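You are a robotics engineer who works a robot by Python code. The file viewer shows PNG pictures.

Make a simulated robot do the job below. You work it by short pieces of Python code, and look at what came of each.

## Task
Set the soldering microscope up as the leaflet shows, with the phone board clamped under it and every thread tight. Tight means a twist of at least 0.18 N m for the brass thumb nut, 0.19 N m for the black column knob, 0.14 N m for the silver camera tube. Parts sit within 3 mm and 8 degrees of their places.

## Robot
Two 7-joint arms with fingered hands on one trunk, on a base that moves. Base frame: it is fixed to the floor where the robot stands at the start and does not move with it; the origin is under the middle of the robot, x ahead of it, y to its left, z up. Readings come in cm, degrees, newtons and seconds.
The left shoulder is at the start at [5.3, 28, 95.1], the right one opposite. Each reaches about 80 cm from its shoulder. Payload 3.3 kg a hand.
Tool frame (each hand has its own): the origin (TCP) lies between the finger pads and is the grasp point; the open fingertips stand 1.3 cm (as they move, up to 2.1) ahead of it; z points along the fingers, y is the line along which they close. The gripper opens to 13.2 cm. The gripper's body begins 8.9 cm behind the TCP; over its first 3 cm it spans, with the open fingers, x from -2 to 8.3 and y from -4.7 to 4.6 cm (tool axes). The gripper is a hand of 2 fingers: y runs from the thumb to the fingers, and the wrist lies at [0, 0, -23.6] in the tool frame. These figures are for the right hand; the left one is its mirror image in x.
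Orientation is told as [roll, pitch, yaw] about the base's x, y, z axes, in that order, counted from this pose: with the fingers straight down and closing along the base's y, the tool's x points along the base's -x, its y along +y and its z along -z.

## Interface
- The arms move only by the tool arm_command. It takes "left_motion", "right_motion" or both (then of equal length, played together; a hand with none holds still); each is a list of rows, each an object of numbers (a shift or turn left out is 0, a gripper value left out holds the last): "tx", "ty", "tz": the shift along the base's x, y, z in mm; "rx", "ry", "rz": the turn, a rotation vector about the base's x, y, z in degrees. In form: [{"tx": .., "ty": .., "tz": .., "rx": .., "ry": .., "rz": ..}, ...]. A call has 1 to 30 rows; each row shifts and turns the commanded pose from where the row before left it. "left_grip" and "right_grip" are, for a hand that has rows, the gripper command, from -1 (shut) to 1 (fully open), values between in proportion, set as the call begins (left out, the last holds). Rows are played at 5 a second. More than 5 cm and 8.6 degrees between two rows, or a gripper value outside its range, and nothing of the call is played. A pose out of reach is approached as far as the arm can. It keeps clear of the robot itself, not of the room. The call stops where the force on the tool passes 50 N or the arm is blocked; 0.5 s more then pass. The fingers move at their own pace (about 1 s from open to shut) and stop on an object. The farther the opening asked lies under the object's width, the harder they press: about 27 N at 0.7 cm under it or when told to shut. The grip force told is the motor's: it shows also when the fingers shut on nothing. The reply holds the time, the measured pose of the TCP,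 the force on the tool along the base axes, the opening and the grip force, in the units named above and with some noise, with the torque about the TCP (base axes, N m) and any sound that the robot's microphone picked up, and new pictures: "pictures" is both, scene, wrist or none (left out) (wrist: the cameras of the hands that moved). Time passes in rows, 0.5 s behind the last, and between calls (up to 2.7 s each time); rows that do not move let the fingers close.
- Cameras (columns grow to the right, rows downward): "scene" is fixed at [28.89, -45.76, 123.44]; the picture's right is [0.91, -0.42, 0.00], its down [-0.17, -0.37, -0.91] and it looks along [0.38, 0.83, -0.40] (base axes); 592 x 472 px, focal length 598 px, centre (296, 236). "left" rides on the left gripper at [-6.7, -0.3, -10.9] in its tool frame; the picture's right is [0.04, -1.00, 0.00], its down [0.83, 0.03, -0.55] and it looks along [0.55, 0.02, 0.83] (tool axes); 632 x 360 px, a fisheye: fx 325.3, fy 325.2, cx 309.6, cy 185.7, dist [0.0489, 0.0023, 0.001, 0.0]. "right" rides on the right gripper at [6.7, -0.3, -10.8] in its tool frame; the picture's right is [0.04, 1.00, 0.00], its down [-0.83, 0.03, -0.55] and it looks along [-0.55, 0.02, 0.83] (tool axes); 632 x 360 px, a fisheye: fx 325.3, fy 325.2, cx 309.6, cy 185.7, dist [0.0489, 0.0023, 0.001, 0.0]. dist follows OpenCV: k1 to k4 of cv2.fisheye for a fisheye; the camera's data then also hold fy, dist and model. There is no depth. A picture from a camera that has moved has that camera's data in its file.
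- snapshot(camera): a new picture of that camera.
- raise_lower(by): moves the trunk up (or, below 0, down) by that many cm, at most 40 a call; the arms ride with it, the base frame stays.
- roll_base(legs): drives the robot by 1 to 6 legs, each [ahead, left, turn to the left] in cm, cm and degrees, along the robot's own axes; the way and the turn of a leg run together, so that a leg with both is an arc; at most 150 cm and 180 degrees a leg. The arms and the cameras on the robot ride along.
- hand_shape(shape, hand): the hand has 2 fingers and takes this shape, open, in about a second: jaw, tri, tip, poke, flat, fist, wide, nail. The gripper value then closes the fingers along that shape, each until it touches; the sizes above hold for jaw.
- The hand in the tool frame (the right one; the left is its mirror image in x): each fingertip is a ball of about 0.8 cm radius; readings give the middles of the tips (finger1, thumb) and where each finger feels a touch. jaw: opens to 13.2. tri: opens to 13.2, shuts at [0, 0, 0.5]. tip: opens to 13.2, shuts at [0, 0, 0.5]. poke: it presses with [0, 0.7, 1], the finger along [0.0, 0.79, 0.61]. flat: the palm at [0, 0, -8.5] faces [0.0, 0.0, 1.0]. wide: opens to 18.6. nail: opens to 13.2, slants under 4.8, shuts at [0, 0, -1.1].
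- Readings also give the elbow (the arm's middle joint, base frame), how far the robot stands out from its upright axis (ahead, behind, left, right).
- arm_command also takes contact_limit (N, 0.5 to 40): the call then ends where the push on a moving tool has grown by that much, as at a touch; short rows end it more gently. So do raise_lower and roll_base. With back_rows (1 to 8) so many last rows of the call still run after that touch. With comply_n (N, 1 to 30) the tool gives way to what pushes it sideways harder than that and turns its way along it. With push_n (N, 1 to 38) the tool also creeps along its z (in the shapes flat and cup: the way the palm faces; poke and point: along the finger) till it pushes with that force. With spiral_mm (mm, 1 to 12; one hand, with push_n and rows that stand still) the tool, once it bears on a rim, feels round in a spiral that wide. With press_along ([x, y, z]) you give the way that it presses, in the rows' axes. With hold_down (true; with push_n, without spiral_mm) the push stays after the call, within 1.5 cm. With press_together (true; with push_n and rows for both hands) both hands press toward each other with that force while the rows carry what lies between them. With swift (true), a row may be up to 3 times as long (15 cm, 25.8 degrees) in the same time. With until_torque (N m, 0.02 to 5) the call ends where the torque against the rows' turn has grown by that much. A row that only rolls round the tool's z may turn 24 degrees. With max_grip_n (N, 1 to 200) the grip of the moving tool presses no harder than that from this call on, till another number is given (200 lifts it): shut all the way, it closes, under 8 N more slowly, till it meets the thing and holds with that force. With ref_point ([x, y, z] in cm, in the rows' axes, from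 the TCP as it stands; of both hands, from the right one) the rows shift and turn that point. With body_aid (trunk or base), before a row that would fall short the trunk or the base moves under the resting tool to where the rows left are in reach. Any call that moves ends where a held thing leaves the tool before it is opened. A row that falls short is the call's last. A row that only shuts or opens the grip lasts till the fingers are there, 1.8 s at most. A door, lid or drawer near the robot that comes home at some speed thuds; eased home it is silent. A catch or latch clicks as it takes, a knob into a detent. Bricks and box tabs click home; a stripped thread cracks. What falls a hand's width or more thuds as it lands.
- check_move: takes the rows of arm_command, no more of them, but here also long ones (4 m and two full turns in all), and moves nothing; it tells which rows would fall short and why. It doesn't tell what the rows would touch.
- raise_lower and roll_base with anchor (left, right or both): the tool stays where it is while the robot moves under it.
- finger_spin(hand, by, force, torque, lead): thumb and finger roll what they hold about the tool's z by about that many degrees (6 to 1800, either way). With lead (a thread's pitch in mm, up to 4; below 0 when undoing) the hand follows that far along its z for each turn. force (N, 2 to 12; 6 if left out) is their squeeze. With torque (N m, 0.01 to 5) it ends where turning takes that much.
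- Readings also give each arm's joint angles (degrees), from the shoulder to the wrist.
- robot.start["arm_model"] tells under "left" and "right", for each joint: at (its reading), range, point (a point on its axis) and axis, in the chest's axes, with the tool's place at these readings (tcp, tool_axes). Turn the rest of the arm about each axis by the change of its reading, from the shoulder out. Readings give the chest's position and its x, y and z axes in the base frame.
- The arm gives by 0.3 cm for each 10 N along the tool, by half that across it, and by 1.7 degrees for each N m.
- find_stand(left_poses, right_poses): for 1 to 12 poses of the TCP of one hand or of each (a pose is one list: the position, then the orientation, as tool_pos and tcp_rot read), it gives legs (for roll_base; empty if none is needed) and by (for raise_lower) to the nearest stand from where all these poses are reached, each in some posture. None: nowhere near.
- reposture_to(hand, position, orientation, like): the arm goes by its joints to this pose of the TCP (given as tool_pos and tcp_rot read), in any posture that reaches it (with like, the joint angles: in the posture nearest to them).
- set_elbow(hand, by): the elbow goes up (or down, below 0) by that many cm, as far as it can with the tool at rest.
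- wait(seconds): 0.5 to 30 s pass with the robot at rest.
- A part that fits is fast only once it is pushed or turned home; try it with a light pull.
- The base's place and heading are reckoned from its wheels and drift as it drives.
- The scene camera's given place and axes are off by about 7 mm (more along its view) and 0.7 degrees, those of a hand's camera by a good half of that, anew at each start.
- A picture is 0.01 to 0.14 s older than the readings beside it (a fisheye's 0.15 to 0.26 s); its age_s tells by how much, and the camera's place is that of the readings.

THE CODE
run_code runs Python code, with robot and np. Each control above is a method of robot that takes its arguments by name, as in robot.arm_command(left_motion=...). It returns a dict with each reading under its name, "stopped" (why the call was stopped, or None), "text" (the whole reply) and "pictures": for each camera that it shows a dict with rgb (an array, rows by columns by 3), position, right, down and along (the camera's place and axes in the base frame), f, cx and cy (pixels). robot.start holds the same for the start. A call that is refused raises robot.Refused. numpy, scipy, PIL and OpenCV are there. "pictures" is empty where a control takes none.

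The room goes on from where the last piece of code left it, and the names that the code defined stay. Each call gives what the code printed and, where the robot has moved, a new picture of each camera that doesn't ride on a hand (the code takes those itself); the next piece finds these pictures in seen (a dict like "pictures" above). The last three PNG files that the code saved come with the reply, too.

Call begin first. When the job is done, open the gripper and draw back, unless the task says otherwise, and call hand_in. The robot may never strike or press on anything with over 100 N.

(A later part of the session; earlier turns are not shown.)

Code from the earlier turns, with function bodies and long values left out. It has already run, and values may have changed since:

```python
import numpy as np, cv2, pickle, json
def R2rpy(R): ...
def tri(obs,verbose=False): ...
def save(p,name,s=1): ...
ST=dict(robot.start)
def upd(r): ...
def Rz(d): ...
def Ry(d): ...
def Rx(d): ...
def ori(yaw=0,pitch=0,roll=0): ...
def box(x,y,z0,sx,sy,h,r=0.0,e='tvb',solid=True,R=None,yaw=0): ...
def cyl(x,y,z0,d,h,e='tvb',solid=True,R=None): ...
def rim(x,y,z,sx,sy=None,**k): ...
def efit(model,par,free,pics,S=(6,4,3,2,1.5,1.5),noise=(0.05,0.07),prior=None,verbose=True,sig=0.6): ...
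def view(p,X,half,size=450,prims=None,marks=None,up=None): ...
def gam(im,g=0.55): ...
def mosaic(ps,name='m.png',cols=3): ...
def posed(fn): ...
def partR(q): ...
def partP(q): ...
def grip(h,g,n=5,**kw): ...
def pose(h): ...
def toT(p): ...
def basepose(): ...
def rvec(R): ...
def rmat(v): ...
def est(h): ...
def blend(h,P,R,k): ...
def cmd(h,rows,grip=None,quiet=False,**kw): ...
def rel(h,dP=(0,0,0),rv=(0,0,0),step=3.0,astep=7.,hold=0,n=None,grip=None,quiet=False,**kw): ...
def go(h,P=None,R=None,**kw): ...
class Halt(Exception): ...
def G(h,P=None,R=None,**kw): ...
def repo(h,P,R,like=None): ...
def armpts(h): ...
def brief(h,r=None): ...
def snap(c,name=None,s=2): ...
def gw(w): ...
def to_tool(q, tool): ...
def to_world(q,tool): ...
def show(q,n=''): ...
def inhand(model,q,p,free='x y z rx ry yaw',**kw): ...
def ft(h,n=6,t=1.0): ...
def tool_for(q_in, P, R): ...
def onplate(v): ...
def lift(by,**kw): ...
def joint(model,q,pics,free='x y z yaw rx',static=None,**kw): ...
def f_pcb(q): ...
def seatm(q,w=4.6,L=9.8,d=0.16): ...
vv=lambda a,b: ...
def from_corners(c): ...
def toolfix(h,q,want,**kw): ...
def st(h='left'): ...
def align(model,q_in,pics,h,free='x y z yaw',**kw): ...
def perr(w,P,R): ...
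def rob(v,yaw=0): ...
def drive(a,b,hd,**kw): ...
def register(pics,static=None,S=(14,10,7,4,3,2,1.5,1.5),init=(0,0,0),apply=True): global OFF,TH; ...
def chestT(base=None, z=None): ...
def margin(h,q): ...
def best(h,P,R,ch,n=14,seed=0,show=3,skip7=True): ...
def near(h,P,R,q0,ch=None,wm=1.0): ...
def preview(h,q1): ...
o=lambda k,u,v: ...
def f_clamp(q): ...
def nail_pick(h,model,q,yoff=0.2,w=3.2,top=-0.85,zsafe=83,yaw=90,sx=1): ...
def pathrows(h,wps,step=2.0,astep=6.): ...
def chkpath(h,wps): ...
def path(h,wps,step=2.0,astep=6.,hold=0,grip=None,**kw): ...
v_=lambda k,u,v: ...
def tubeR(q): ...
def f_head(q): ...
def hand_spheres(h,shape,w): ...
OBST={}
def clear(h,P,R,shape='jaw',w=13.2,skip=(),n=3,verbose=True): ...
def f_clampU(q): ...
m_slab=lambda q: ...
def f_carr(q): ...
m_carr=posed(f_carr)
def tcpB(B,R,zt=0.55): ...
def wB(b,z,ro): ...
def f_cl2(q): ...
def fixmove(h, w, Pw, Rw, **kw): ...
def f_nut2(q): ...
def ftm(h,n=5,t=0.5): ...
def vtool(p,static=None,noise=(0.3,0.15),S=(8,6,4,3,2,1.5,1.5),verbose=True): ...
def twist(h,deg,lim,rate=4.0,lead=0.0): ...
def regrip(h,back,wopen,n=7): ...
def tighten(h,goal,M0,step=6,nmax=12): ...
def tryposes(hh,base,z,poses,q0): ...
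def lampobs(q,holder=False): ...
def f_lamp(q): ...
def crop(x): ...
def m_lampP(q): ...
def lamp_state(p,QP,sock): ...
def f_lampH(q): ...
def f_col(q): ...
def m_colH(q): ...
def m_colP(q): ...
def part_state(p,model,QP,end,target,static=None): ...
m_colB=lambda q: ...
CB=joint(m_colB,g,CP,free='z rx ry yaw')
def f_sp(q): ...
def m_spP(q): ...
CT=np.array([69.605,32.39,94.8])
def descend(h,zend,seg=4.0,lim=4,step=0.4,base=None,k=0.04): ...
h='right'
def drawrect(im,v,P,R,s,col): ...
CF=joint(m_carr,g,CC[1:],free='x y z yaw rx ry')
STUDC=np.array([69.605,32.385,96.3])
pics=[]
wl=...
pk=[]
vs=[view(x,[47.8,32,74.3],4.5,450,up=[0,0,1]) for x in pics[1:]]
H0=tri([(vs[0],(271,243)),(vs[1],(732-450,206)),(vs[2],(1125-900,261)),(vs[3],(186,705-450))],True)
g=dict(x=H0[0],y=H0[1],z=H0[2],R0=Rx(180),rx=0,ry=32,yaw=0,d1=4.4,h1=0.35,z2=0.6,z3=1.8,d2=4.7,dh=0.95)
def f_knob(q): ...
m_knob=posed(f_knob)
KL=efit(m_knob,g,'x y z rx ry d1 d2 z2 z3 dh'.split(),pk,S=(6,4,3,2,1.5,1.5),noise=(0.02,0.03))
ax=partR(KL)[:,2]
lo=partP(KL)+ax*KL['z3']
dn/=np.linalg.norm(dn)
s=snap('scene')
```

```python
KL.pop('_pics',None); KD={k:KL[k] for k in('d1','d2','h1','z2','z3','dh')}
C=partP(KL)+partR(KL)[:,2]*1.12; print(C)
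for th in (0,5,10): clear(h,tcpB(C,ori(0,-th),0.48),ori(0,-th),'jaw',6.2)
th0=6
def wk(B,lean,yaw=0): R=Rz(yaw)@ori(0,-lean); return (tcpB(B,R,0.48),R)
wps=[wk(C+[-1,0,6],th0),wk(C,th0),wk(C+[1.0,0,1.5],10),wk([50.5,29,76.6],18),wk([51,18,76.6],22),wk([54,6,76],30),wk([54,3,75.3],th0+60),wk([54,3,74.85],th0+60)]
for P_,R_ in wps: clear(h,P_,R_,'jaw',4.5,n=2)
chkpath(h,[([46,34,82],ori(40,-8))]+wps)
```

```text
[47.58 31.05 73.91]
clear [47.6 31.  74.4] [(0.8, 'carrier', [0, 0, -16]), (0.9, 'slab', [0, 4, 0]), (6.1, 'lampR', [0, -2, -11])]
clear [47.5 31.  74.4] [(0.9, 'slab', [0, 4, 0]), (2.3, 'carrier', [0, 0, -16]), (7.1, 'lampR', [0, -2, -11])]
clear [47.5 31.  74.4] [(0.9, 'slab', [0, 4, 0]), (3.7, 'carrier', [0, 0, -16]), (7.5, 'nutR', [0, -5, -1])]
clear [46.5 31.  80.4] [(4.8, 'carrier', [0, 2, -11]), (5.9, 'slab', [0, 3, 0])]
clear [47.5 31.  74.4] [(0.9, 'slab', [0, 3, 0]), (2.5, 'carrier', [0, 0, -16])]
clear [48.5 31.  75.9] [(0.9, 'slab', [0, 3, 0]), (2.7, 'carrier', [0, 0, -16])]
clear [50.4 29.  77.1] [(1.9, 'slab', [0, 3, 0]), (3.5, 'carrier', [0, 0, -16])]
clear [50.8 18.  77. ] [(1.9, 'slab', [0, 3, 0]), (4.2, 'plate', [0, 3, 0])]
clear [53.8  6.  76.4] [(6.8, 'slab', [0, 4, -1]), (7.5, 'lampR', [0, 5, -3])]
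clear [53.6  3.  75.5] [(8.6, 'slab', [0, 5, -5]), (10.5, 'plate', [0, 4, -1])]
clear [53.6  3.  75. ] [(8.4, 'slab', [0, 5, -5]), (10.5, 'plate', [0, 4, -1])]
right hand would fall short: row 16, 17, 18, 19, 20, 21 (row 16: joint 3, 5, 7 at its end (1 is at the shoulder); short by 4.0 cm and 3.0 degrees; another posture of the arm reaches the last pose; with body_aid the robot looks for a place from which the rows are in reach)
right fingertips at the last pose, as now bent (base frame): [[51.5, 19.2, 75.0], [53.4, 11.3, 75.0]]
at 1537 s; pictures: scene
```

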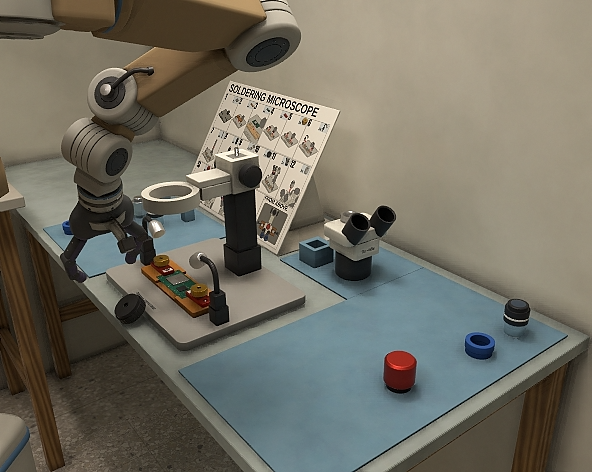

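```python
OBST['mat']=[box(72,30,70,52,92,2.4)]
th0=5; Bw=np.array([58.0,-1.5,74.85])
wpsA=[wk(C+[-1,0,6],th0),wk(C,th0),wk(C+[1.0,0,1.5],10),wk([50.5,29,76.6],14),wk([51,18,76.6],14),wk([54,10,75.8],14,30),wk([57,2,75.8],20,90),wk(Bw+[0,0,0.6],55,90),wk(Bw,55,90)]
wpsB=[wk(Bw+[0,-2,4],40,90),wk(Bw+[0,0,6],0,90),wk(Bw+[0,3,3],-45,90),wk(Bw,-45,90),wk(Bw+[0,0,0.6],-45,90),wk(Bw+[0,0,0.6],0,90),wk(Bw+[0,0,-1.3],42,90)]
for P_,R_ in wpsA[5:]+wpsB: clear(h,P_,R_,'jaw',5.5,n=2)
chkpath(h,[([46,34,82],ori(40,-8))]+wpsA)
chkpath(h,[([50,20,82],ori(70,-8))]+wpsA[6:]+wpsB)
```

```text
clear [53.9  9.9 76.3] [(2.5, 'mat', [0, 4, 0]), (3.8, 'slab', [0, 4, 0])]
clear [57.   1.8 76.3] [(2.5, 'mat', [0, 4, 0]), (7.1, 'red', [0, -6, -5])]
clear [58.  -1.9 75.7] [(1.8, 'mat', [8, 0, -12]), (2.1, 'red', [0, -6, -5])]
clear [58.  -1.9 75.1] [(1.2, 'mat', [8, 0, -12]), (1.9, 'red', [0, -6, -5])]
clear [58.  -3.8 79.2] [(4.1, 'red', [0, -5, -1]), (5.6, 'mat', [0, 4, 0])]
clear [58.  -1.5 81.3] [(7.0, 'red', [0, -4, 0]), (7.6, 'mat', [0, 4, 0])]
clear [58.   1.8 78.2] [(3.9, 'lampR', [0, 0, -16]), (4.6, 'mat', [0, 4, 0])]
clear [58.  -1.2 75.2] [(1.6, 'mat', [0, 4, 0]), (4.1, 'lampR', [0, 0, -19])]
clear [58.  -1.2 75.8] [(2.2, 'mat', [0, 4, 0]), (4.5, 'lampR', [0, 0, -19])]
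clear [58.  -1.5 75.9] [(2.2, 'mat', [0, 4, 0]), (5.0, 'red', [0, -5, -2])]
clear [58.  -1.8 73.9] [(0.3, 'mat', [0, 4, 0]), (2.2, 'red', [0, -6, -5])]
right hand would fall short: row 24 (row 24: joint 5 at its end (1 is at the shoulder); short by 0.5 cm and 4.0 degrees; another posture of the arm reaches the last pose; with body_aid the robot looks for a place from which the rows are in reach)
right fingertips at the last pose, as now bent (base frame): [[53.5, 11.0, 75.0], [61.3, 12.8, 75.0]]
right hand would fall short: row 12 (row 12: joint 5 at its end (1 is at the shoulder); short by 0.5 cm and 4.0 degrees; another posture of the arm reaches the last pose; with body_aid the robot looks for a place from which the rows are in reach)
right fingertips at the last pose, as now bent (base frame): [[53.5, 10.9, 74.3], [61.3, 12.8, 74.3]]
at 1537 s; pictures: scene
```

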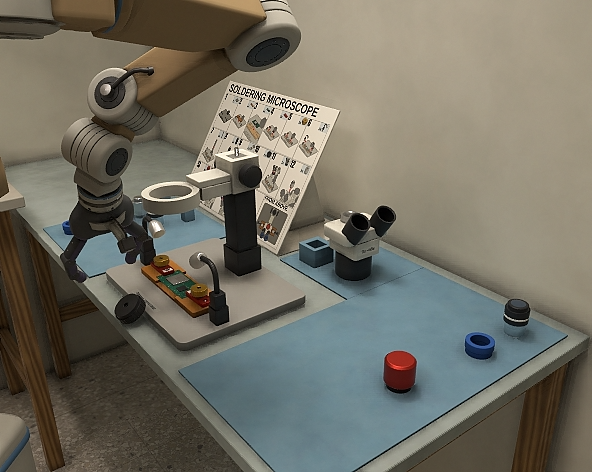

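```python
def okpath(hh,wps,step=3.5,astep=8):
    rows=pathrows(hh,wps,step=step,astep=astep)
    if len(rows)>30: rows=pathrows(hh,wps,step=12,astep=25)
    t=robot.check_move(**{hh+'_motion':rows})['text'].split('\n')[0]
    return t[:110]
for B0,yw in (([58,2,74.85],90),([61,3,74.85],90),([58,0,74.85],70),([58,0,74.85],110),([62,4,74.85],70)):
    B0=np.array(B0,float); u=Rz(yw)@[1,0,0]
    A=[wk([51,18,79],14,40),wk(B0+[0,0,1],20,yw),wk(B0,55,yw)]
    B=[wk(B0+[0,0,4],0,yw),wk(B0,-45,yw),wk(B0+[0,0,-1.3],42,yw)]
    print(B0,yw,okpath(h,A),'|',okpath(h,A[:2]+B), min(clear(h,P_,R_,'jaw',5.5,verbose=False,skip=('mat',)) for P_,R_ in A[1:]+B))
```

```text
[58.    2.   74.85] 90 every row is in reach | every row is in reach 1.5
[61.    3.   74.85] 90 every row is in reach | every row is in reach 2.0
[58.    0.   74.85] 70 every row is in reach | every row is in reach 3.6
[58.    0.   74.85] 110 every row is in reach | every row is in reach 2.6
[62.    4.   74.85] 70 every row is in reach | every row is in reach 2.9
at 1537 s; pictures: scene
```

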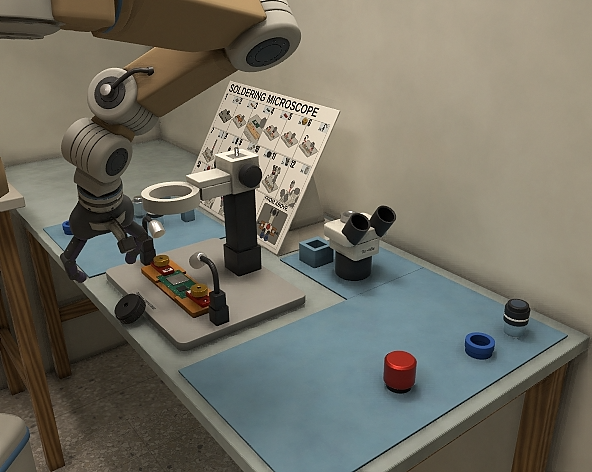

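```python
Bw=np.array([60.0,1.0,74.85]); YW=75
path(h,[([46,34,82],ori(40,-8)),wk(C+[-1,0,6],th0)],step=3,grip=gw(6.2))
G(h,*wk(C+[-0.2,0,2.2],th0),step=1.5,hold=3,contact_limit=2.5)
pa=snap(h); qa=efit(m_knob,KL,'x y z'.split(),[pa],S=(6,4,3,2,1.5,1.5))
Ca=partP(qa)+partR(qa)[:,2]*1.12; print(Ca)
G(h,*wk((C+Ca)/2,th0),step=0.5,hold=3,contact_limit=2)
p=snap(h); qi=inhand(m_knob,to_tool(KL,p['tool']),p,free='x y z',S=(6,4,3,2,1.5,1.5))
ci=partP(qi)+partR(qi)[:,2]*1.12; print('rim centre in tool',ci,ST['right_fingertips'])
Pv,Rv,pp=vtool(p); print('by plate',Rv.T@(C-Pv))
save(gam(view(p,est(h)[0],5,700,prims=m_knob(to_world(qi,p['tool']))),0.5),'a.png')
```

```text
r P=[46.6  30.99 80.59] rpy=[-0.2 -5.   0. ] w=6.14 g=0.1 F=[-0.5  0.6  0.9] M=[-0.03 -0.   -0.02] q=[86, 25, -116, 121, -72, -21, 140]
r P=[47.41 30.93 76.67] rpy=[-0.3 -5.   0.1] w=6.14 g=0.0 F=[ 0.1 -0.1  0. ] M=[ 0.   -0.03 -0.03] q=[81, 25, -118, 113, -67, -25, 132]
x=47.062(5) y=30.995(5) z=74.787(6) | med 0.37px n=87/96 inl=0.71
[47.63 30.97 73.82]
r P=[47.74 31.1  74.5 ] rpy=[-0.  -5.2  0.3] w=6.14 g=0.1 F=[-0.3 -0.1 -0.2] M=[-0.01 -0.03 -0.01] q=[78, 25, -119, 109, -64, -27, 128]
x=0.672(1) y=-0.005(1) z=-0.501(2) | med 0.45px n=88/96 inl=0.67
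  world [46.93 31.05 74.86] rx,ry,yaw [178.67  30.15   0.1 ]
rim centre in tool [ 0.2  -0.03  0.51] [[-0.05, 3.81, 0.53], [-0.01, -3.89, 0.31]]
 | med 0.21px n=94/130 inl=0.86
by plate [0.22 0.   0.52]
at 1545 s; pictures: scene, a.png
```

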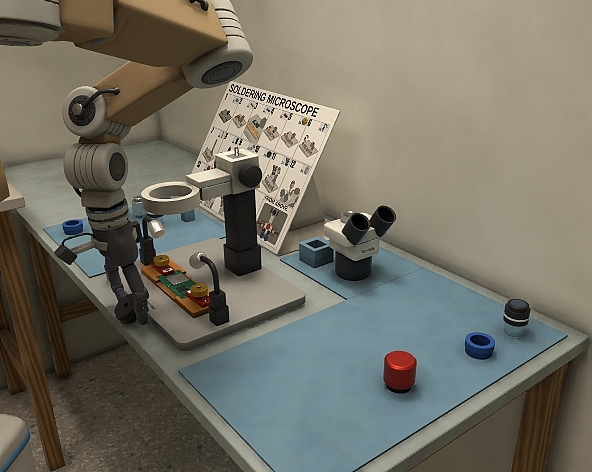

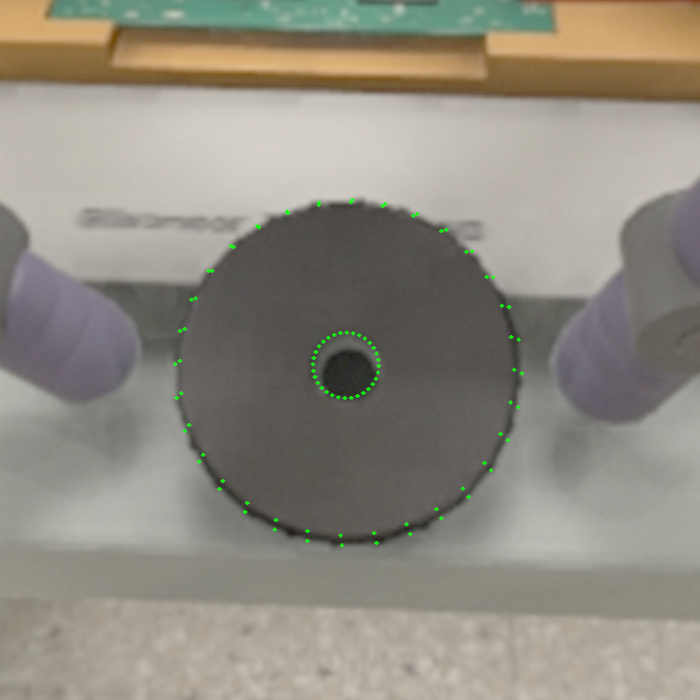

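```python
rel(h,est(h)[1]@[0.22,-0.0,0.03],n=2,hold=3,quiet=True)
p=snap(h); qi=inhand(m_knob,dict(qi,x=qi['x']-0.22),p,free='x y z',S=(6,4,3,2,1.5,1.5))
ci=partP(qi)+partR(qi)[:,2]*1.12; print('rim centre in tool',ci)
if abs(ci[0])<0.09:
    grip(h,-1,9,max_grip_n=6); print(ST['right_fingertips'])
    for i in range(2):
        p=snap(h); qj=inhand(m_knob,qi,p,free='x y z rx ry',S=(6,4,3,2,1.5,1.5)); print(partP(qj)+partR(qj)[:,2]*1.12)
        if i==0: r=upd(robot.wait(seconds=2)); brief(h,r)
save(gam(view(p,est(h)[0],5,700),0.5),'a.png')
```

```text
x=0.653(1) y=0.026(1) z=-0.751(2) | med 0.59px n=78/96 inl=0.59
  world [46.7  31.02 75.08] rx,ry,yaw [178.7   30.19   0.03]
rim centre in tool [0.18 0.   0.26]
at 1546 s; pictures: scene, a.png
```

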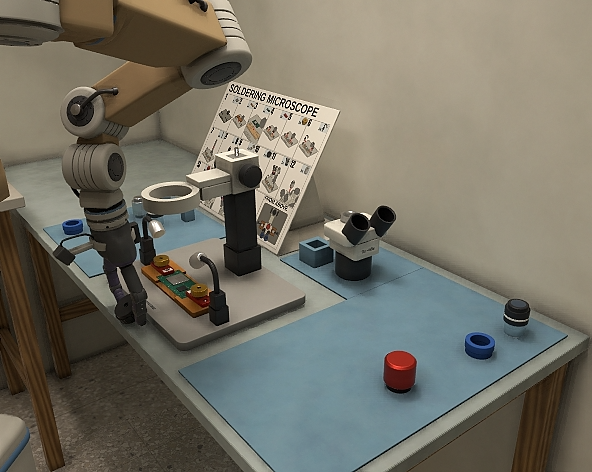

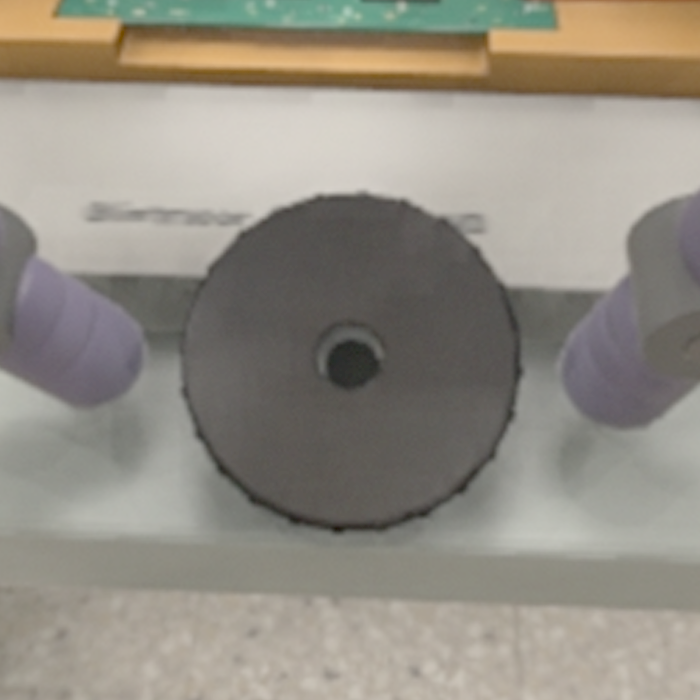

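```python
Pv,Rv,pp=vtool(p); cb=Rv.T@(C-Pv); print('by plate',cb)
g=to_tool(KL,(Pv,Rv)); qi=inhand(m_knob,g,p,free='x y',S=(4,3,2,1.5,1.5)); ci=partP(qi)+partR(qi)[:,2]*1.12; print(ci)
```

```text
| med 0.17px n=91/119 inl=0.89
by plate [-0.09  0.06  0.59]
x=0.383(1) y=0.059(1) | med 0.51px n=94/96 inl=0.66
  world [47.   31.05 74.78] rx,ry,yaw [178.77  30.21   0.01]
[-0.09  0.04  0.59]
at 1546 s; pictures: none, as the robot has not moved
```

```python
rel(h,est(h)[1]@[-0.03,0.03,0.07],n=1,hold=1,quiet=True)
grip(h,-1,9,max_grip_n=6); print(ST['right_fingertips'])
qi=dict(qi,x=qi['x']+0.03,z=qi['z']-0.07)
for i in range(2):
    p=snap(h); qj=inhand(m_knob,qi,p,free='x y',S=(6,4,3,2,1.5,1.5)); print(partP(qj)+partR(qj)[:,2]*1.12)
    if i==0: r=upd(robot.wait(seconds=2)); brief(h,r)
save(gam(view(p,est(h)[0],5,700),0.5),'a.png')
```

```text
r P=[47.53 31.09 74.38] rpy=[-0.  -5.2  0.3] w=4.42 g=5.9 F=[ 0.2 -0.1  0.2] M=[ 0.01 -0.01 -0.02] q=[77, 25, -119, 109, -64, -27, 128] | right_touch: [[-0.05, 2.38, 0.45], [0.09, -2.47, 0.5]]
[[0.07, 3.0, 0.54], [-0.02, -3.01, 0.4]]
x=0.520(1) y=0.083(1) | med 0.40px n=86/91 inl=0.65
  world [46.95 31.13 74.81] rx,ry,yaw [178.81  30.24  -0.06]
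[0.05 0.06 0.52]
r P=[47.53 31.09 74.38] rpy=[-0.  -5.2  0.3] w=4.42 g=5.8 F=[-0.1 -0.1  0.1] M=[ 0.02 -0.   -0.02] q=[77, 25, -119, 109, -64, -27, 128] | right_touch: [[0.07, 2.36, 0.48], [0.02, -2.34, 0.55]]
x=0.522(1) y=0.081(1) | med 0.39px n=89/91 inl=0.64
  world [46.96 31.12 74.82] rx,ry,yaw [178.81  30.25  -0.05]
[0.05 0.06 0.52]
at 1551 s; pictures: scene, a.png
```

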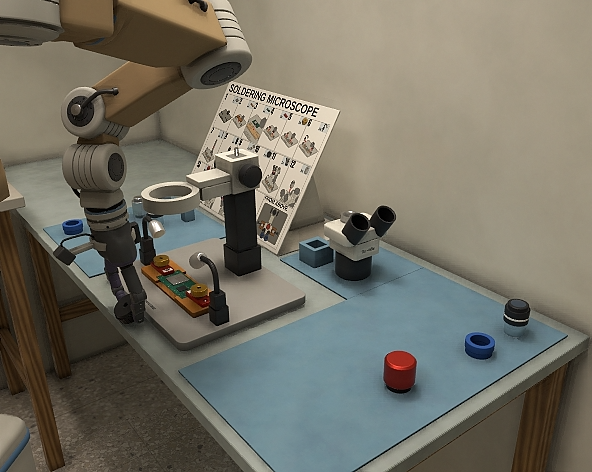

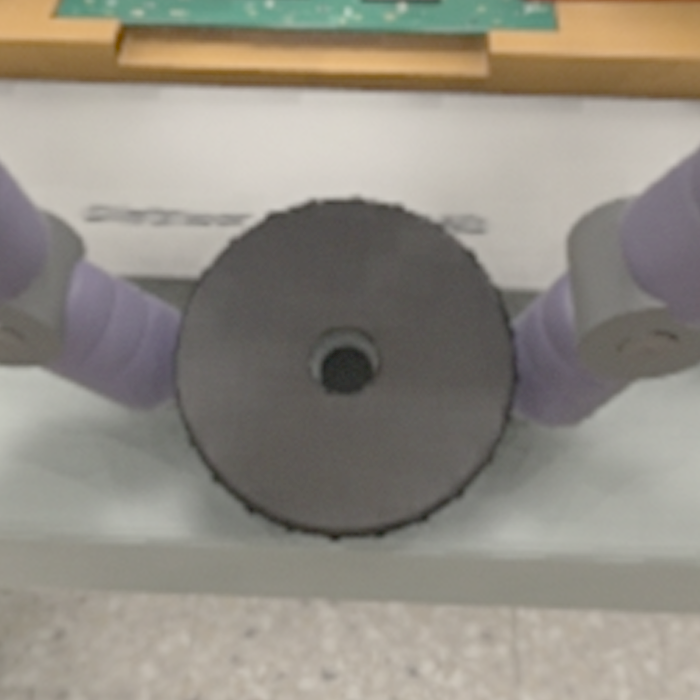

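```python
QI=qj
path(h,[wk(C+[0.1,0,0.6],5),wk(C+[1.0,0,1.7],8),wk([50.8,30,76.2],12)],step=0.6,astep=2,hold=1)
p=snap(h); qj=inhand(m_knob,QI,p,free='x y',S=(6,4,3,2,1.5,1.5)); print(partP(qj)+partR(qj)[:,2]*1.12)
path(h,[wk([51,20,76.2],12),wk([51.5,14,76.2],12,10),wk([55,8,75.4],12,40),wk(Bw+[0,0,0.5],15,YW)],step=1.0,astep=4,hold=1)
p=snap(h); qj=inhand(m_knob,QI,p,free='x y',S=(6,4,3,2,1.5,1.5)); print(partP(qj)+partR(qj)[:,2]*1.12)
save(gam(view(p,est(h)[0],5,600),0.5),'a.png')
```

```text
r P=[50.77 30.18 76.83] rpy=[  0.1 -12.2  -0.2] w=4.42 g=5.2 F=[0.2 0.5 0. ] M=[0.02 0.01 0.03] q=[81, 25, -121, 114, -70, -31, 134] | right_touch: [[0.01, 2.47, 0.52], [0.15, -2.43, 0.5]]
x=0.527(1) y=0.090(1) | med 0.48px n=81/91 inl=0.62
  world [50.13 30.16 77.11] rx,ry,yaw [178.52  37.14   0.55]
[0.05 0.07 0.52]
r P=[59.95  0.85 75.81] rpy=[ -0.1 -14.9  75. ] w=4.42 g=6.9 F=[0.  0.2 0. ] M=[ 0.02 -0.05  0.02] q=[61, 98, -122, 107, -16, -3, -31] | right_touch: [[0.14, 2.38, 0.49], [0.13, -2.43, 0.57]]
x=0.579(1) y=0.090(1) | med 0.42px n=89/91 inl=0.74
  world [59.72  0.21 76.09] rx,ry,yaw [-141.17   10.76  -78.81]
[0.1  0.07 0.52]
at 1562 s; pictures: scene, a.png
```

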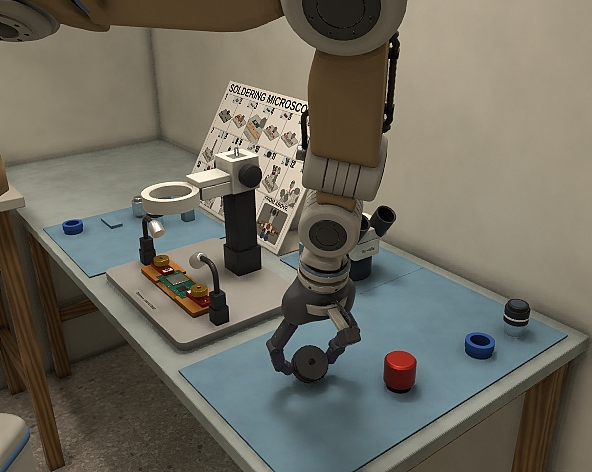

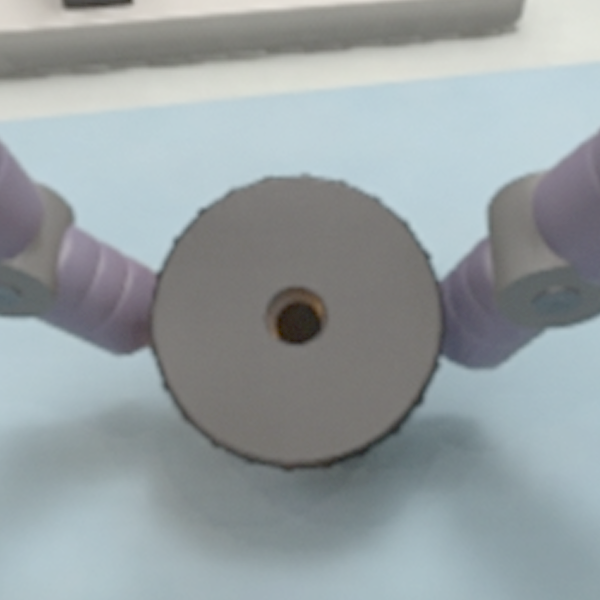

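```python
path(h,[wk(Bw+[0,0,0.35],57,YW)],step=1.0,astep=6,hold=1); print(ST['right_fingertips'])
p=snap(h); qj=inhand(m_knob,qj,p,free='x y',S=(6,4,3,2,1.5,1.5)); print(partP(qj)+partR(qj)[:,2]*1.12)
r=rel(h,[0,0,-0.6],n=5,contact_limit=1.5)
p2=snap(h)
grip(h,gw(6.2),5)
p3=snap(h); s=snap('scene')
mosaic([gam(view(x,Bw,5,450,up=[0,0,1]),0.5) for x in (p2,p3,s)],'a.png')
```

```text
r P=[59.85  0.52 75.24] rpy=[  0.  -57.1  75. ] w=4.4 g=6.1 F=[ 0.4 -0.1 -0.4] M=[ 0.03 -0.04 -0.01] q=[-11, 62, -101, 40, 85, 24, 8] | right_touch: [[0.1, 2.43, 0.62], [0.08, -2.46, 0.54]]
[[0.07, 3.0, 0.54], [-0.02, -3.01, 0.4]]
x=0.618(1) y=0.093(1) | med 0.59px n=88/91 inl=0.60
  world [59.61 -0.14 75.11] rx,ry,yaw [-98.2   16.   -88.31]
[0.14 0.07 0.52]
r P=[59.87  0.52 75.27] rpy=[ -0.1 -57.1  75. ] w=4.4 g=6.2 F=[ 0.4 -1.1  0.3] M=[ 0.    0.   -0.03] q=[-13, 63, -97, 42, 83, 26, 6] STOP:stopped in row 3 (right hand): the force on the tool changed by as much as was asked; the commanded pose now lies on the row's line, as far along as the tool got | right_touch: [[0.1, 2.42, 0.51], [0.1, -2.39, 0.54]] / stopped in row 3 (right hand): the force on the tool changed by as much as was asked; the commanded pose now lies on the row's line, as far along as the tool got
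r P=[59.87  0.53 75.26] rpy=[ -0.1 -57.1  75.1] w=6.17 g=0.2 F=[-0.1  0.1  0.2] M=[ 0.01 -0.02  0.01] q=[-13, 63, -97, 42, 83, 26, 6]
at 1568 s; pictures: scene, a.png
```

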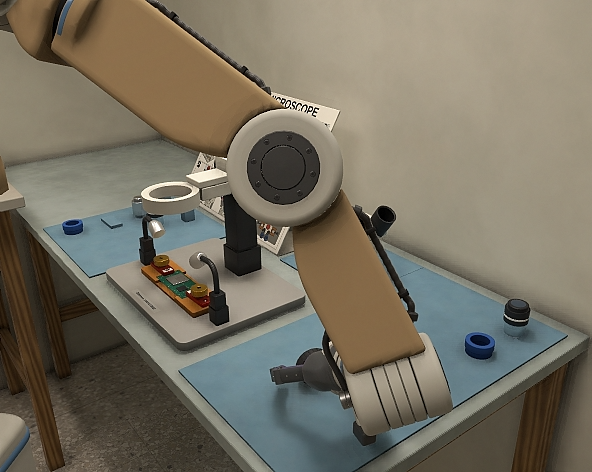

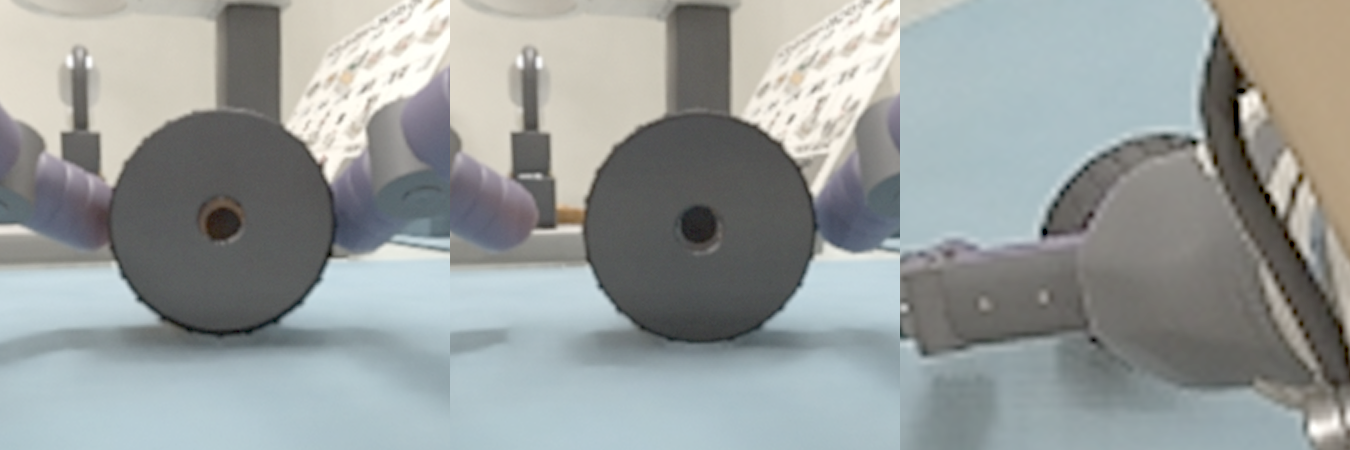

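```python
g=to_world(qj,p3['tool'])
upd(robot.wait(seconds=1.5)); p4=snap(h)
grip(h,gw(7.4),5); upd(robot.wait(seconds=1.5)); p5=snap(h)
upd(robot.wait(seconds=2)); p6=snap(h)
mosaic([gam(view(x,Bw,5.5,450,up=[0,0,1]),0.5) for x in (p4,p5,p6)],'a.png')
```

```text
r P=[59.87  0.53 75.26] rpy=[ -0.1 -57.1  75.1] w=7.36 g=0.1 F=[0.1 0.2 0. ] M=[ 0.02 -0.01  0.01] q=[-13, 63, -97, 42, 83, 26, 6]
at 1574 s; pictures: scene, a.png
```

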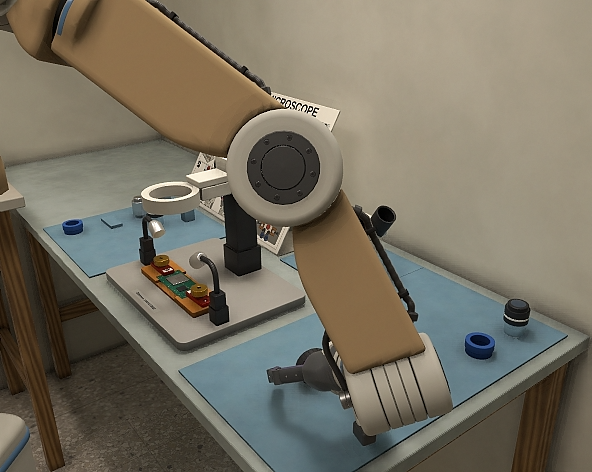

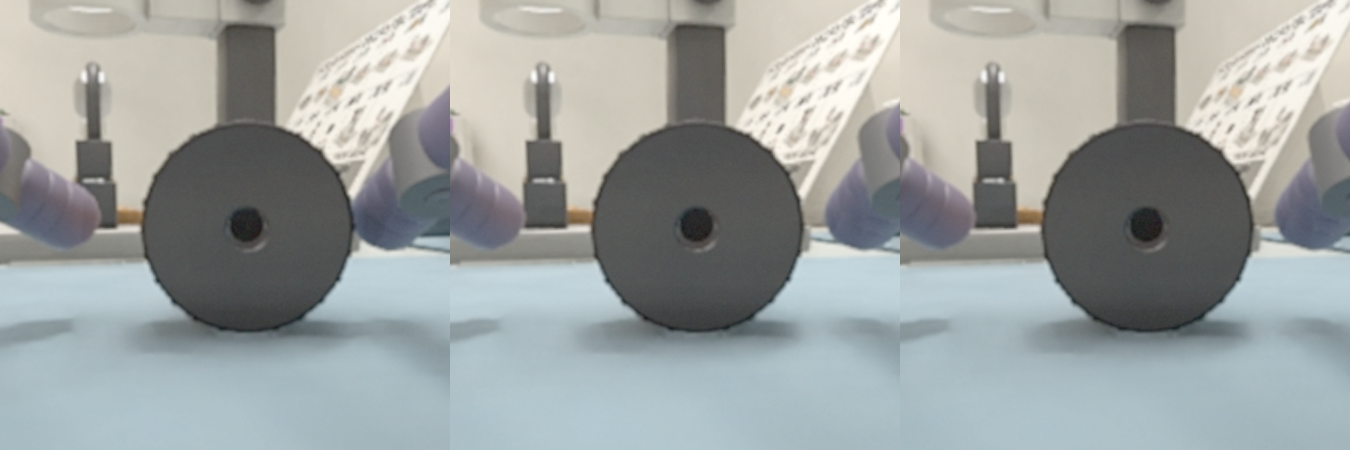

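```python
ex=Rz(YW)@[0,-1,0]; Bk=Bw+ex*0.55-[0,0,0.12]; print(Bk)
KW=[p6]
for ln in (25,-10,-45):
    G(h,*wk(Bk+[0,0,0.4],ln,YW),step=1,astep=6,hold=3,quiet=True); KW.append(snap(h))
brief(h)
u=Rz(YW)@[1,0,0]
g=dict(KD,x=Bk[0]-u[0]*1.12,y=Bk[1]-u[1]*1.12,z=Bk[2],R0=Rz(YW)@Ry(90),rx=0,ry=0,yaw=0); print(partR(g)[:,2])
KS=efit(m_knob,g,'x y z rx ry'.split(),KW,S=(9,6,4,3,2,1.5,1.5))
print(partP(KS)+partR(KS)[:,2]*1.12,partR(KS)[:,2])
mosaic([gam(view(x,Bk,4,450,up=u if i else [0,0,1],prims=m_knob(KS)),0.5) for i,x in enumerate(KS['_pics'])],'a.png',2)
save(gam(view(KW[2],Bk,3,800,up=u),0.45),'b.png')
```

```text
[60.53  0.86 74.73]
r P=[60.5   1.09 75.5 ] rpy=[ 0.2 45.1 75. ] w=7.36 g=0.1 F=[-0.2 -0.5  0.6] M=[-0.01  0.    0.02] q=[68, 41, -122, 66, -85, 1, 0]
[0.26 0.97 0.  ]
x=60.101(3) y=-0.588(3) z=74.820(3) rx=0.463(21) ry=0.038(18) | med 0.34px n=337/409 inl=0.66
[60.4   0.49 74.82] [ 0.27  0.96 -0.  ]
at 1580 s; pictures: scene, a.png, b.png
```

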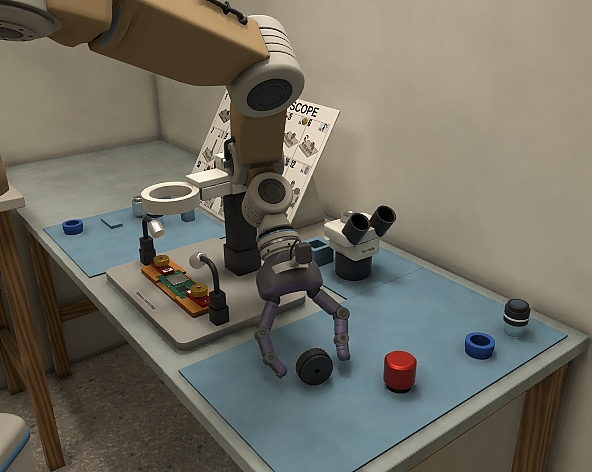

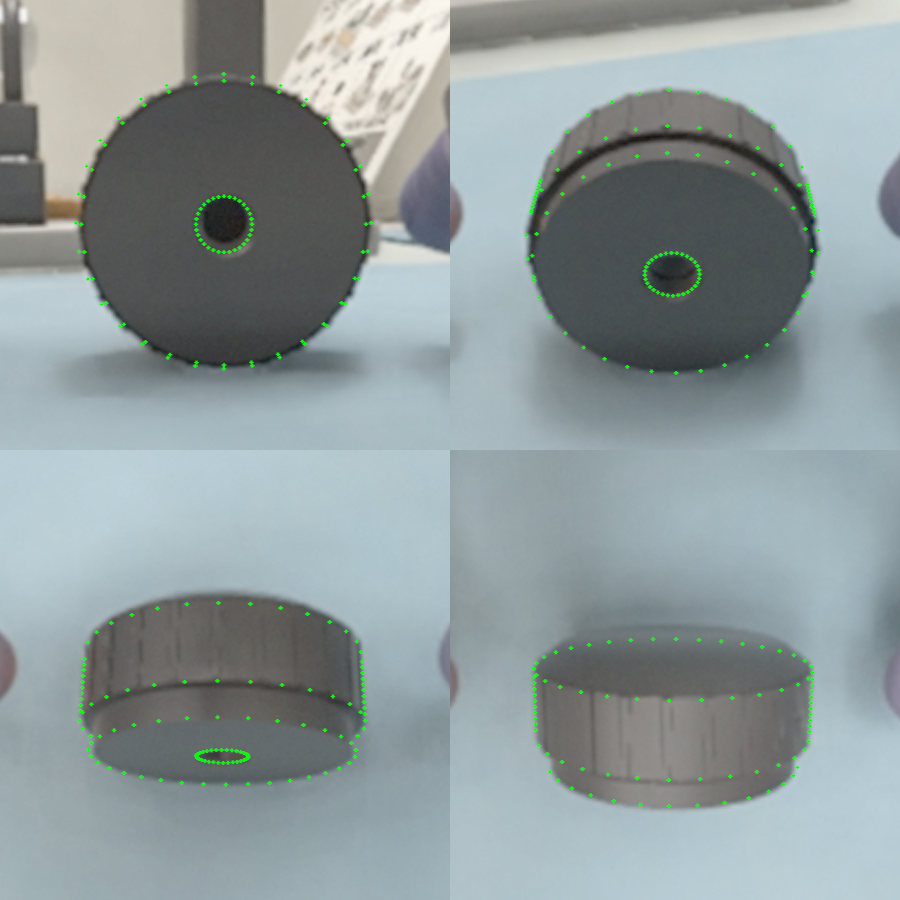

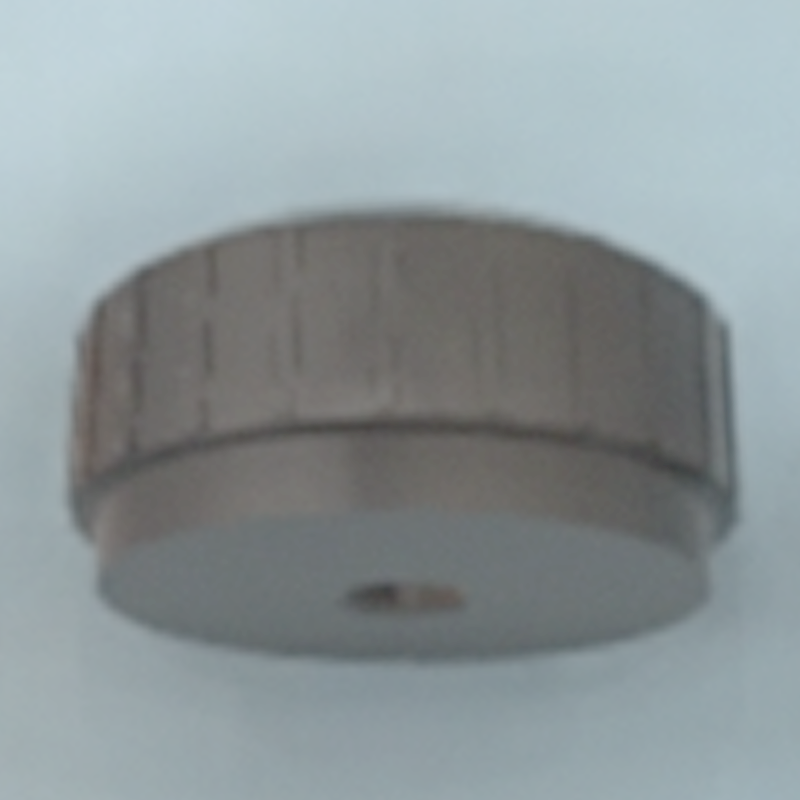

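```python
KS.pop('_pics',None); C2=partP(KS)+partR(KS)[:,2]*1.12; YW=74.5
G(h,*wk(C2,-45,YW),step=0.5,hold=3,grip=gw(6.0),quiet=True)
p=snap(h); qi=inhand(m_knob,to_tool(KS,p['tool']),p,free='x y z',S=(6,4,3,2,1.5,1.5))
ci=partP(qi)+partR(qi)[:,2]*1.12; print('rim centre in tool',ci,'kin',p['tool'][1].T@(C2-p['tool'][0]),ST['right_fingertips'])
save(gam(view(p,est(h)[0],5,600,prims=m_knob(to_world(qi,p['tool']))),0.5),'a.png')
```

```text
x=0.780(1) y=0.033(1) z=1.329(3) | med 0.33px n=68/80 inl=0.71
  world [60.08 -0.55 74.79] rx,ry,yaw [-89.95  15.63  89.89]
rim centre in tool [-0.01  0.03  0.54] kin [0.07 0.05 0.59] [[0.01, 3.41, 0.46], [0.03, -3.69, 0.45]]
at 1581 s; pictures: scene, a.png
```

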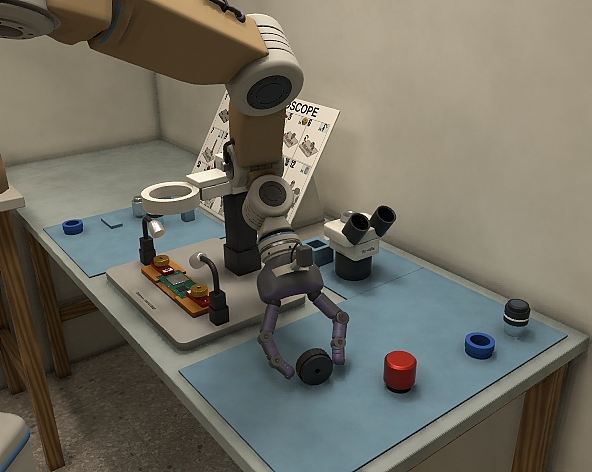

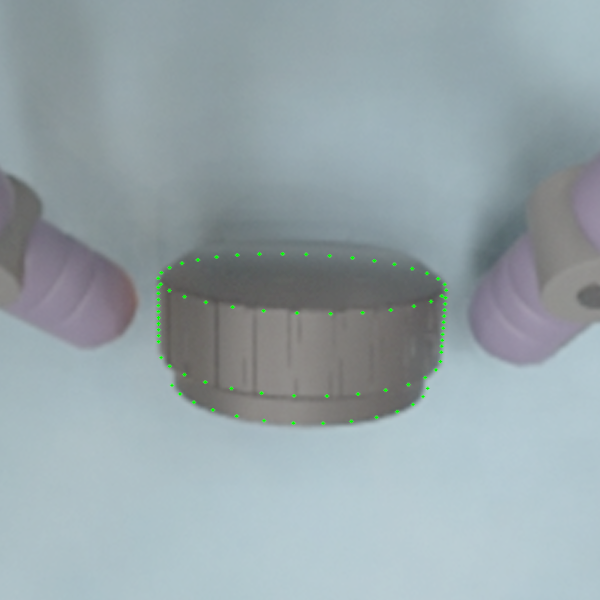

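```python
rel(h,est(h)[1]@[0.01,0.05,0.05],n=1,hold=1,quiet=True)
grip(h,-1,9,max_grip_n=5); print(ST['right_fingertips'])
path(h,[wk(C2+[0,0,0.45],-45,YW),wk(C2+[0,0,0.45],0,YW),wk(C2+[0,0,-0.5],44,YW)],step=0.6,astep=6,hold=1)
p=snap(h); qj=inhand(m_knob,qi,p,free='x y z rx ry',S=(6,4,3,2,1.5,1.5)); print(partP(qj)+partR(qj)[:,2]*1.12, partR(to_world(qj,p['tool']))[:,2])
r=rel(h,[0,0,-1.0],n=8,contact_limit=1.5)
grip(h,gw(6.2),5)
p=snap(h); s=snap('scene')
mosaic([gam(view(x,C2-[0,0,1.3],5,500,up=[0,0,1]),0.5) for x in (p,s)],'a.png')
```

```text
r P=[60.39  0.92 75.19] rpy=[ 0.2 45.1 75. ] w=4.16 g=4.5 F=[ 0.1 -0.1  0.2] M=[-0.03 -0.01  0.02] q=[69, 40, -128, 67, -81, 4, 1] | right_touch: [[0.07, 2.41, 0.56], [0.02, -2.13, 0.44]]
[[0.03, 2.99, 0.5], [0.07, -2.92, 0.45]]
r P=[60.23  0.15 74.63] rpy=[  0.4 -43.9  74. ] w=4.12 g=4.9 F=[ 0.1 -1.3 -0.1] M=[0.02 0.01 0.04] q=[21, 78, -132, 73, 64, 17, -10] | right_touch: [[0.01, 2.54, 0.52], [0.02, -2.28, 0.4]]
x=0.720(3) y=0.136(1) z=1.320(5) rx=0.587(30) ry=-4.594(25) | med 0.22px n=39/66 inl=0.79
  world [60.28  0.57 73.18] rx,ry,yaw [ 3.81  0.01 74.17]
[-0.    0.12  0.47] [ 0.   -0.07  1.  ]
r P=[60.25  0.16 74.23] rpy=[  0.3 -44.   74.1] w=4.12 g=5.6 F=[-0.1  0.2  0.4] M=[ 0.    0.   -0.05] q=[18, 78, -127, 73, 63, 18, -12] STOP:stopped in row 6 (right hand): the force on the tool changed by as much as was asked; the commanded pose now lies on the row's line, as far along as the tool got | right_touch: [[0.06, 2.39, 0.53], [0.0, -2.4, 0.45]] / stopped in row 6 (right hand): the force on the tool changed by as much as was asked; the commanded pose now lies on the row's line, as far along as the tool got
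r P=[60.35  0.22 74.2 ] rpy=[  0.4 -44.   74.2] w=6.18 g=0.0 F=[-0.1  0.4  0. ] M=[-0.01  0.    0.  ] q=[18, 78, -127, 73, 63, 18, -11]
at 1592 s; pictures: scene, a.png
```

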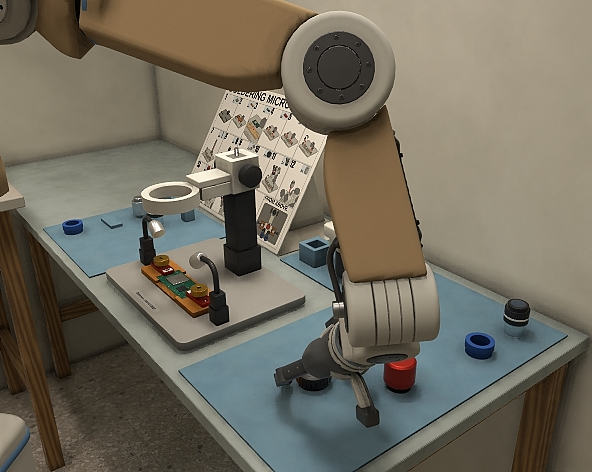

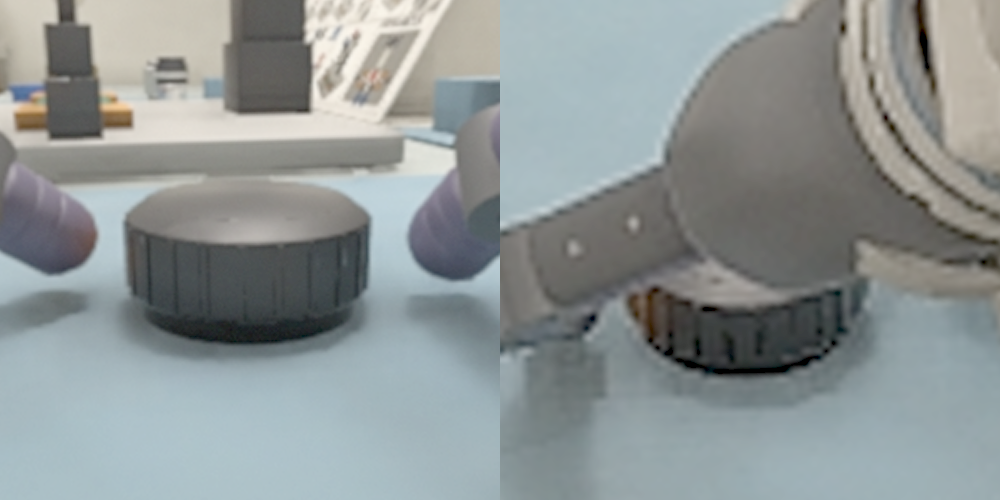

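```python
KF=[p]
Ck=np.array([60.35,0.55,73.52])
G(h,*wk(Ck+[0,0,2.5],20,YW),step=1,astep=6,hold=3,quiet=True); KF.append(snap(h))
G(h,*wk(Ck+[0,0,4],0,YW),step=1,astep=6,quiet=True)
lift(6)
G(h,*wk(Ck+[0,0,3],10,10),step=2,astep=7,hold=3,quiet=True); KF.append(snap(h))
G(h,*wk(Ck+[0,0,2.5],0,60),step=2,astep=7,hold=3); KF.append(snap(h))
def f_knob(q): return [cyl(0,0,0,4.42,0.5,e='b'),cyl(0,0,0.5,4.84,1.25,e='fvb'),cyl(0,0,1.75,4.2,0.25,e='')]
m_knob=posed(f_knob)
KQ=efit(m_knob,dict(x=Ck[0],y=Ck[1],z=72.4,rx=0,ry=0,yaw=0),'x y z'.split(),KF,S=(8,6,4,3,2,1.5,1.5))
mosaic([gam(view(x,Ck,3.6,400,up=[0,0,1],prims=m_knob(KQ)),0.5) for x in KQ['_pics']],'a.png',2); KQ.pop('_pics')
wps=[([60.3,0.6,74],ori(60)),([66,10,78],ori(70)),([69,18,99.3],ori(90)),([69.6,32.4,99.3],ori(90)),([69.6,32.4,96.4],ori(90)),([69.6,32.4,96.4],ori(-25))]
for P_,R_ in wps[1:]: clear(h,P_,R_,'jaw',4.4,n=2)
chkpath(h,wps)
```

```text
l P=[ 20.25  63.51 109.99] rpy=[   0.    -0.4 -135.3] w=5.79 g=0.1 F=[-0.6  0.2  0. ] M=[-0.01  0.01  0.  ] q=[118, 29, -98, 119, -84, 24, 89]
r P=[60.3   0.62 84.12] rpy=[ 0.1 -0.1 74.4] w=6.19 g=0.1 F=[ 0.3 -0.4 -0.4] M=[ 0.02 -0.01 -0.02] q=[20, 95, -66, 112, -44, -11, -16]
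chest [ 11.61  26.47 128.99] [-57.3, 18.8]
r P=[60.24  0.54 76.47] rpy=[ 0.   0.1 59.7] w=6.19 g=0.0 F=[ 0.2 -0.1  0. ] M=[ 0.01  0.01 -0.01] q=[18, 82, -71, 98, -37, -13, -8]
x=60.372(3) y=0.537(3) z=72.468(3) | med 0.25px n=223/232 inl=0.87
clear [66 10 78] [(4.2, 'mat', [0, 3, 0]), (6.5, 'slab', [0, 3, 0])]
clear [69.  18.  99.3] [(10.1, 'carrier', [0, -3, 0]), (12.8, 'column', [0, -3, 0])]
clear [69.6 32.4 99.3] [(2.8, 'column', [0, -3, 0]), (3.0, 'carrier', [0, -3, 0])]
clear [69.6 32.4 96.4] [(0.2, 'carrier', [0, -3, 0]), (1.1, 'column', [0, -3, 0])]
clear [69.6 32.4 96.4] [(0.1, 'carrier', [0, 3, 0]), (0.9, 'column', [0, -3, 0])]
every row is in reach
right fingertips at the last pose, as now bent (base frame): [[61.5, 51.4, 95.8], [59.9, 43.8, 95.9]]
at 1601 s; pictures: scene, a.png
```

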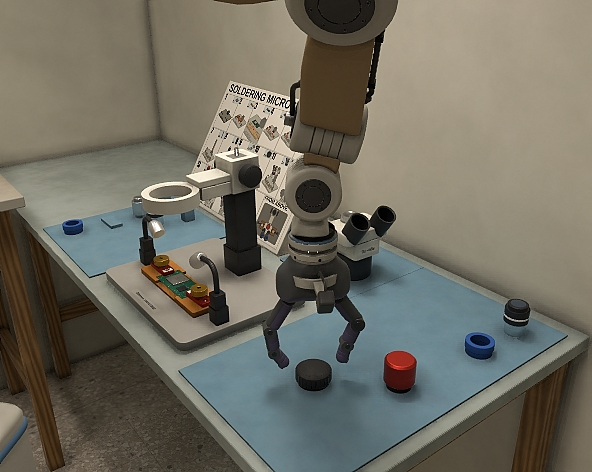

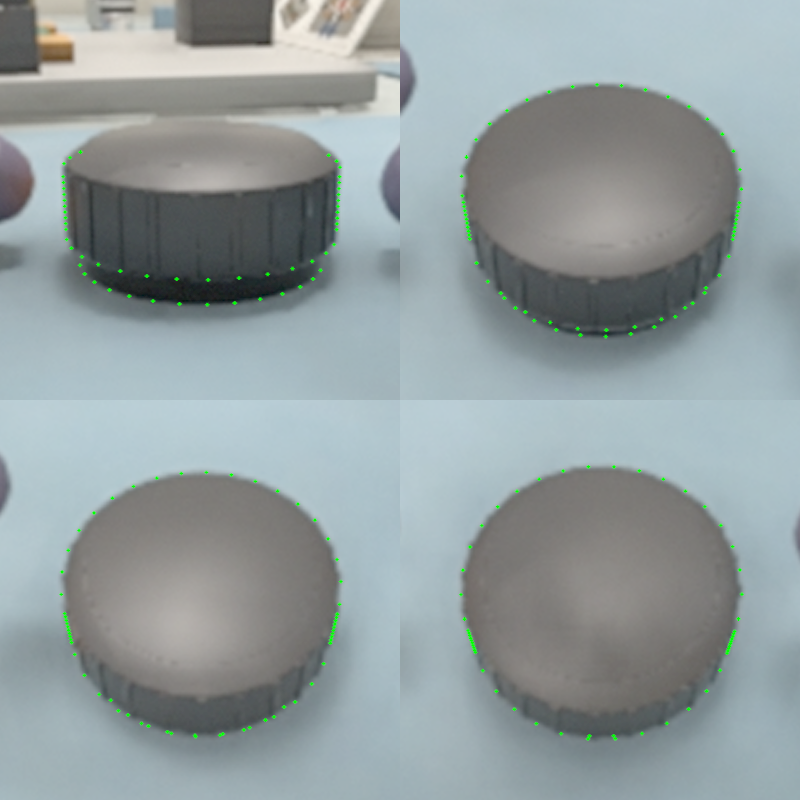

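```python
path(h,wps[1:3]+[([69.6,32.4,98.6],ori(90))],step=3,hold=3)
offs=[]
for i in range(2):
    p=snap(h); Pv,Rv,pp=vtool(p,m_carr(CF)+m_colB(CB),noise=(0.2,0.15)); offs.append(Pv-est(h)[0]); print(Pv,est(h)[0],R2rpy(Rv))
    if i==0: G(h,[69.6,32.4,97.6],ori(90),hold=3,quiet=True)
def f_stud(q): return [cyl(0,0,0,0.748,1.35,e='v'),rim(0,0,0,2.7,2.7)]
SQ=efit(posed(f_stud),dict(x=CT[0],y=CT[1],z=CT[2],yaw=0.2),'x y'.split(),[p],S=(5,4,3,2,1.5,1.5),noise=(0.001,0.001))
print(partP(SQ)-p['tool'][0])
save(gam(view(pp,STUDC,5,600,prims=m_carr(CF)+m_colB(CB)),0.9),'a.png')
```

```text
r P=[69.3  32.62 98.89] rpy=[-0.  -0.2 90. ] w=6.19 g=0.0 F=[0.2 0.3 0. ] M=[0.01 0.02 0.01] q=[106, 37, -121, 76, -72, 17, -6]
 | med 0.42px n=272/308 inl=0.69
[69.64 32.57 98.8 ] [69.33 32.6  98.87] [ 0.09 -0.2  89.85]
 | med 0.42px n=264/302 inl=0.65
[70.03 32.42 97.44] [69.67 32.39 97.53] [ 0.13 -0.09 89.84]
x=69.632(2) y=32.368(1) | med 0.61px n=39/60 inl=0.51
[-0.14 -0.01 -2.66]
at 1606 s; pictures: scene, a.png
```

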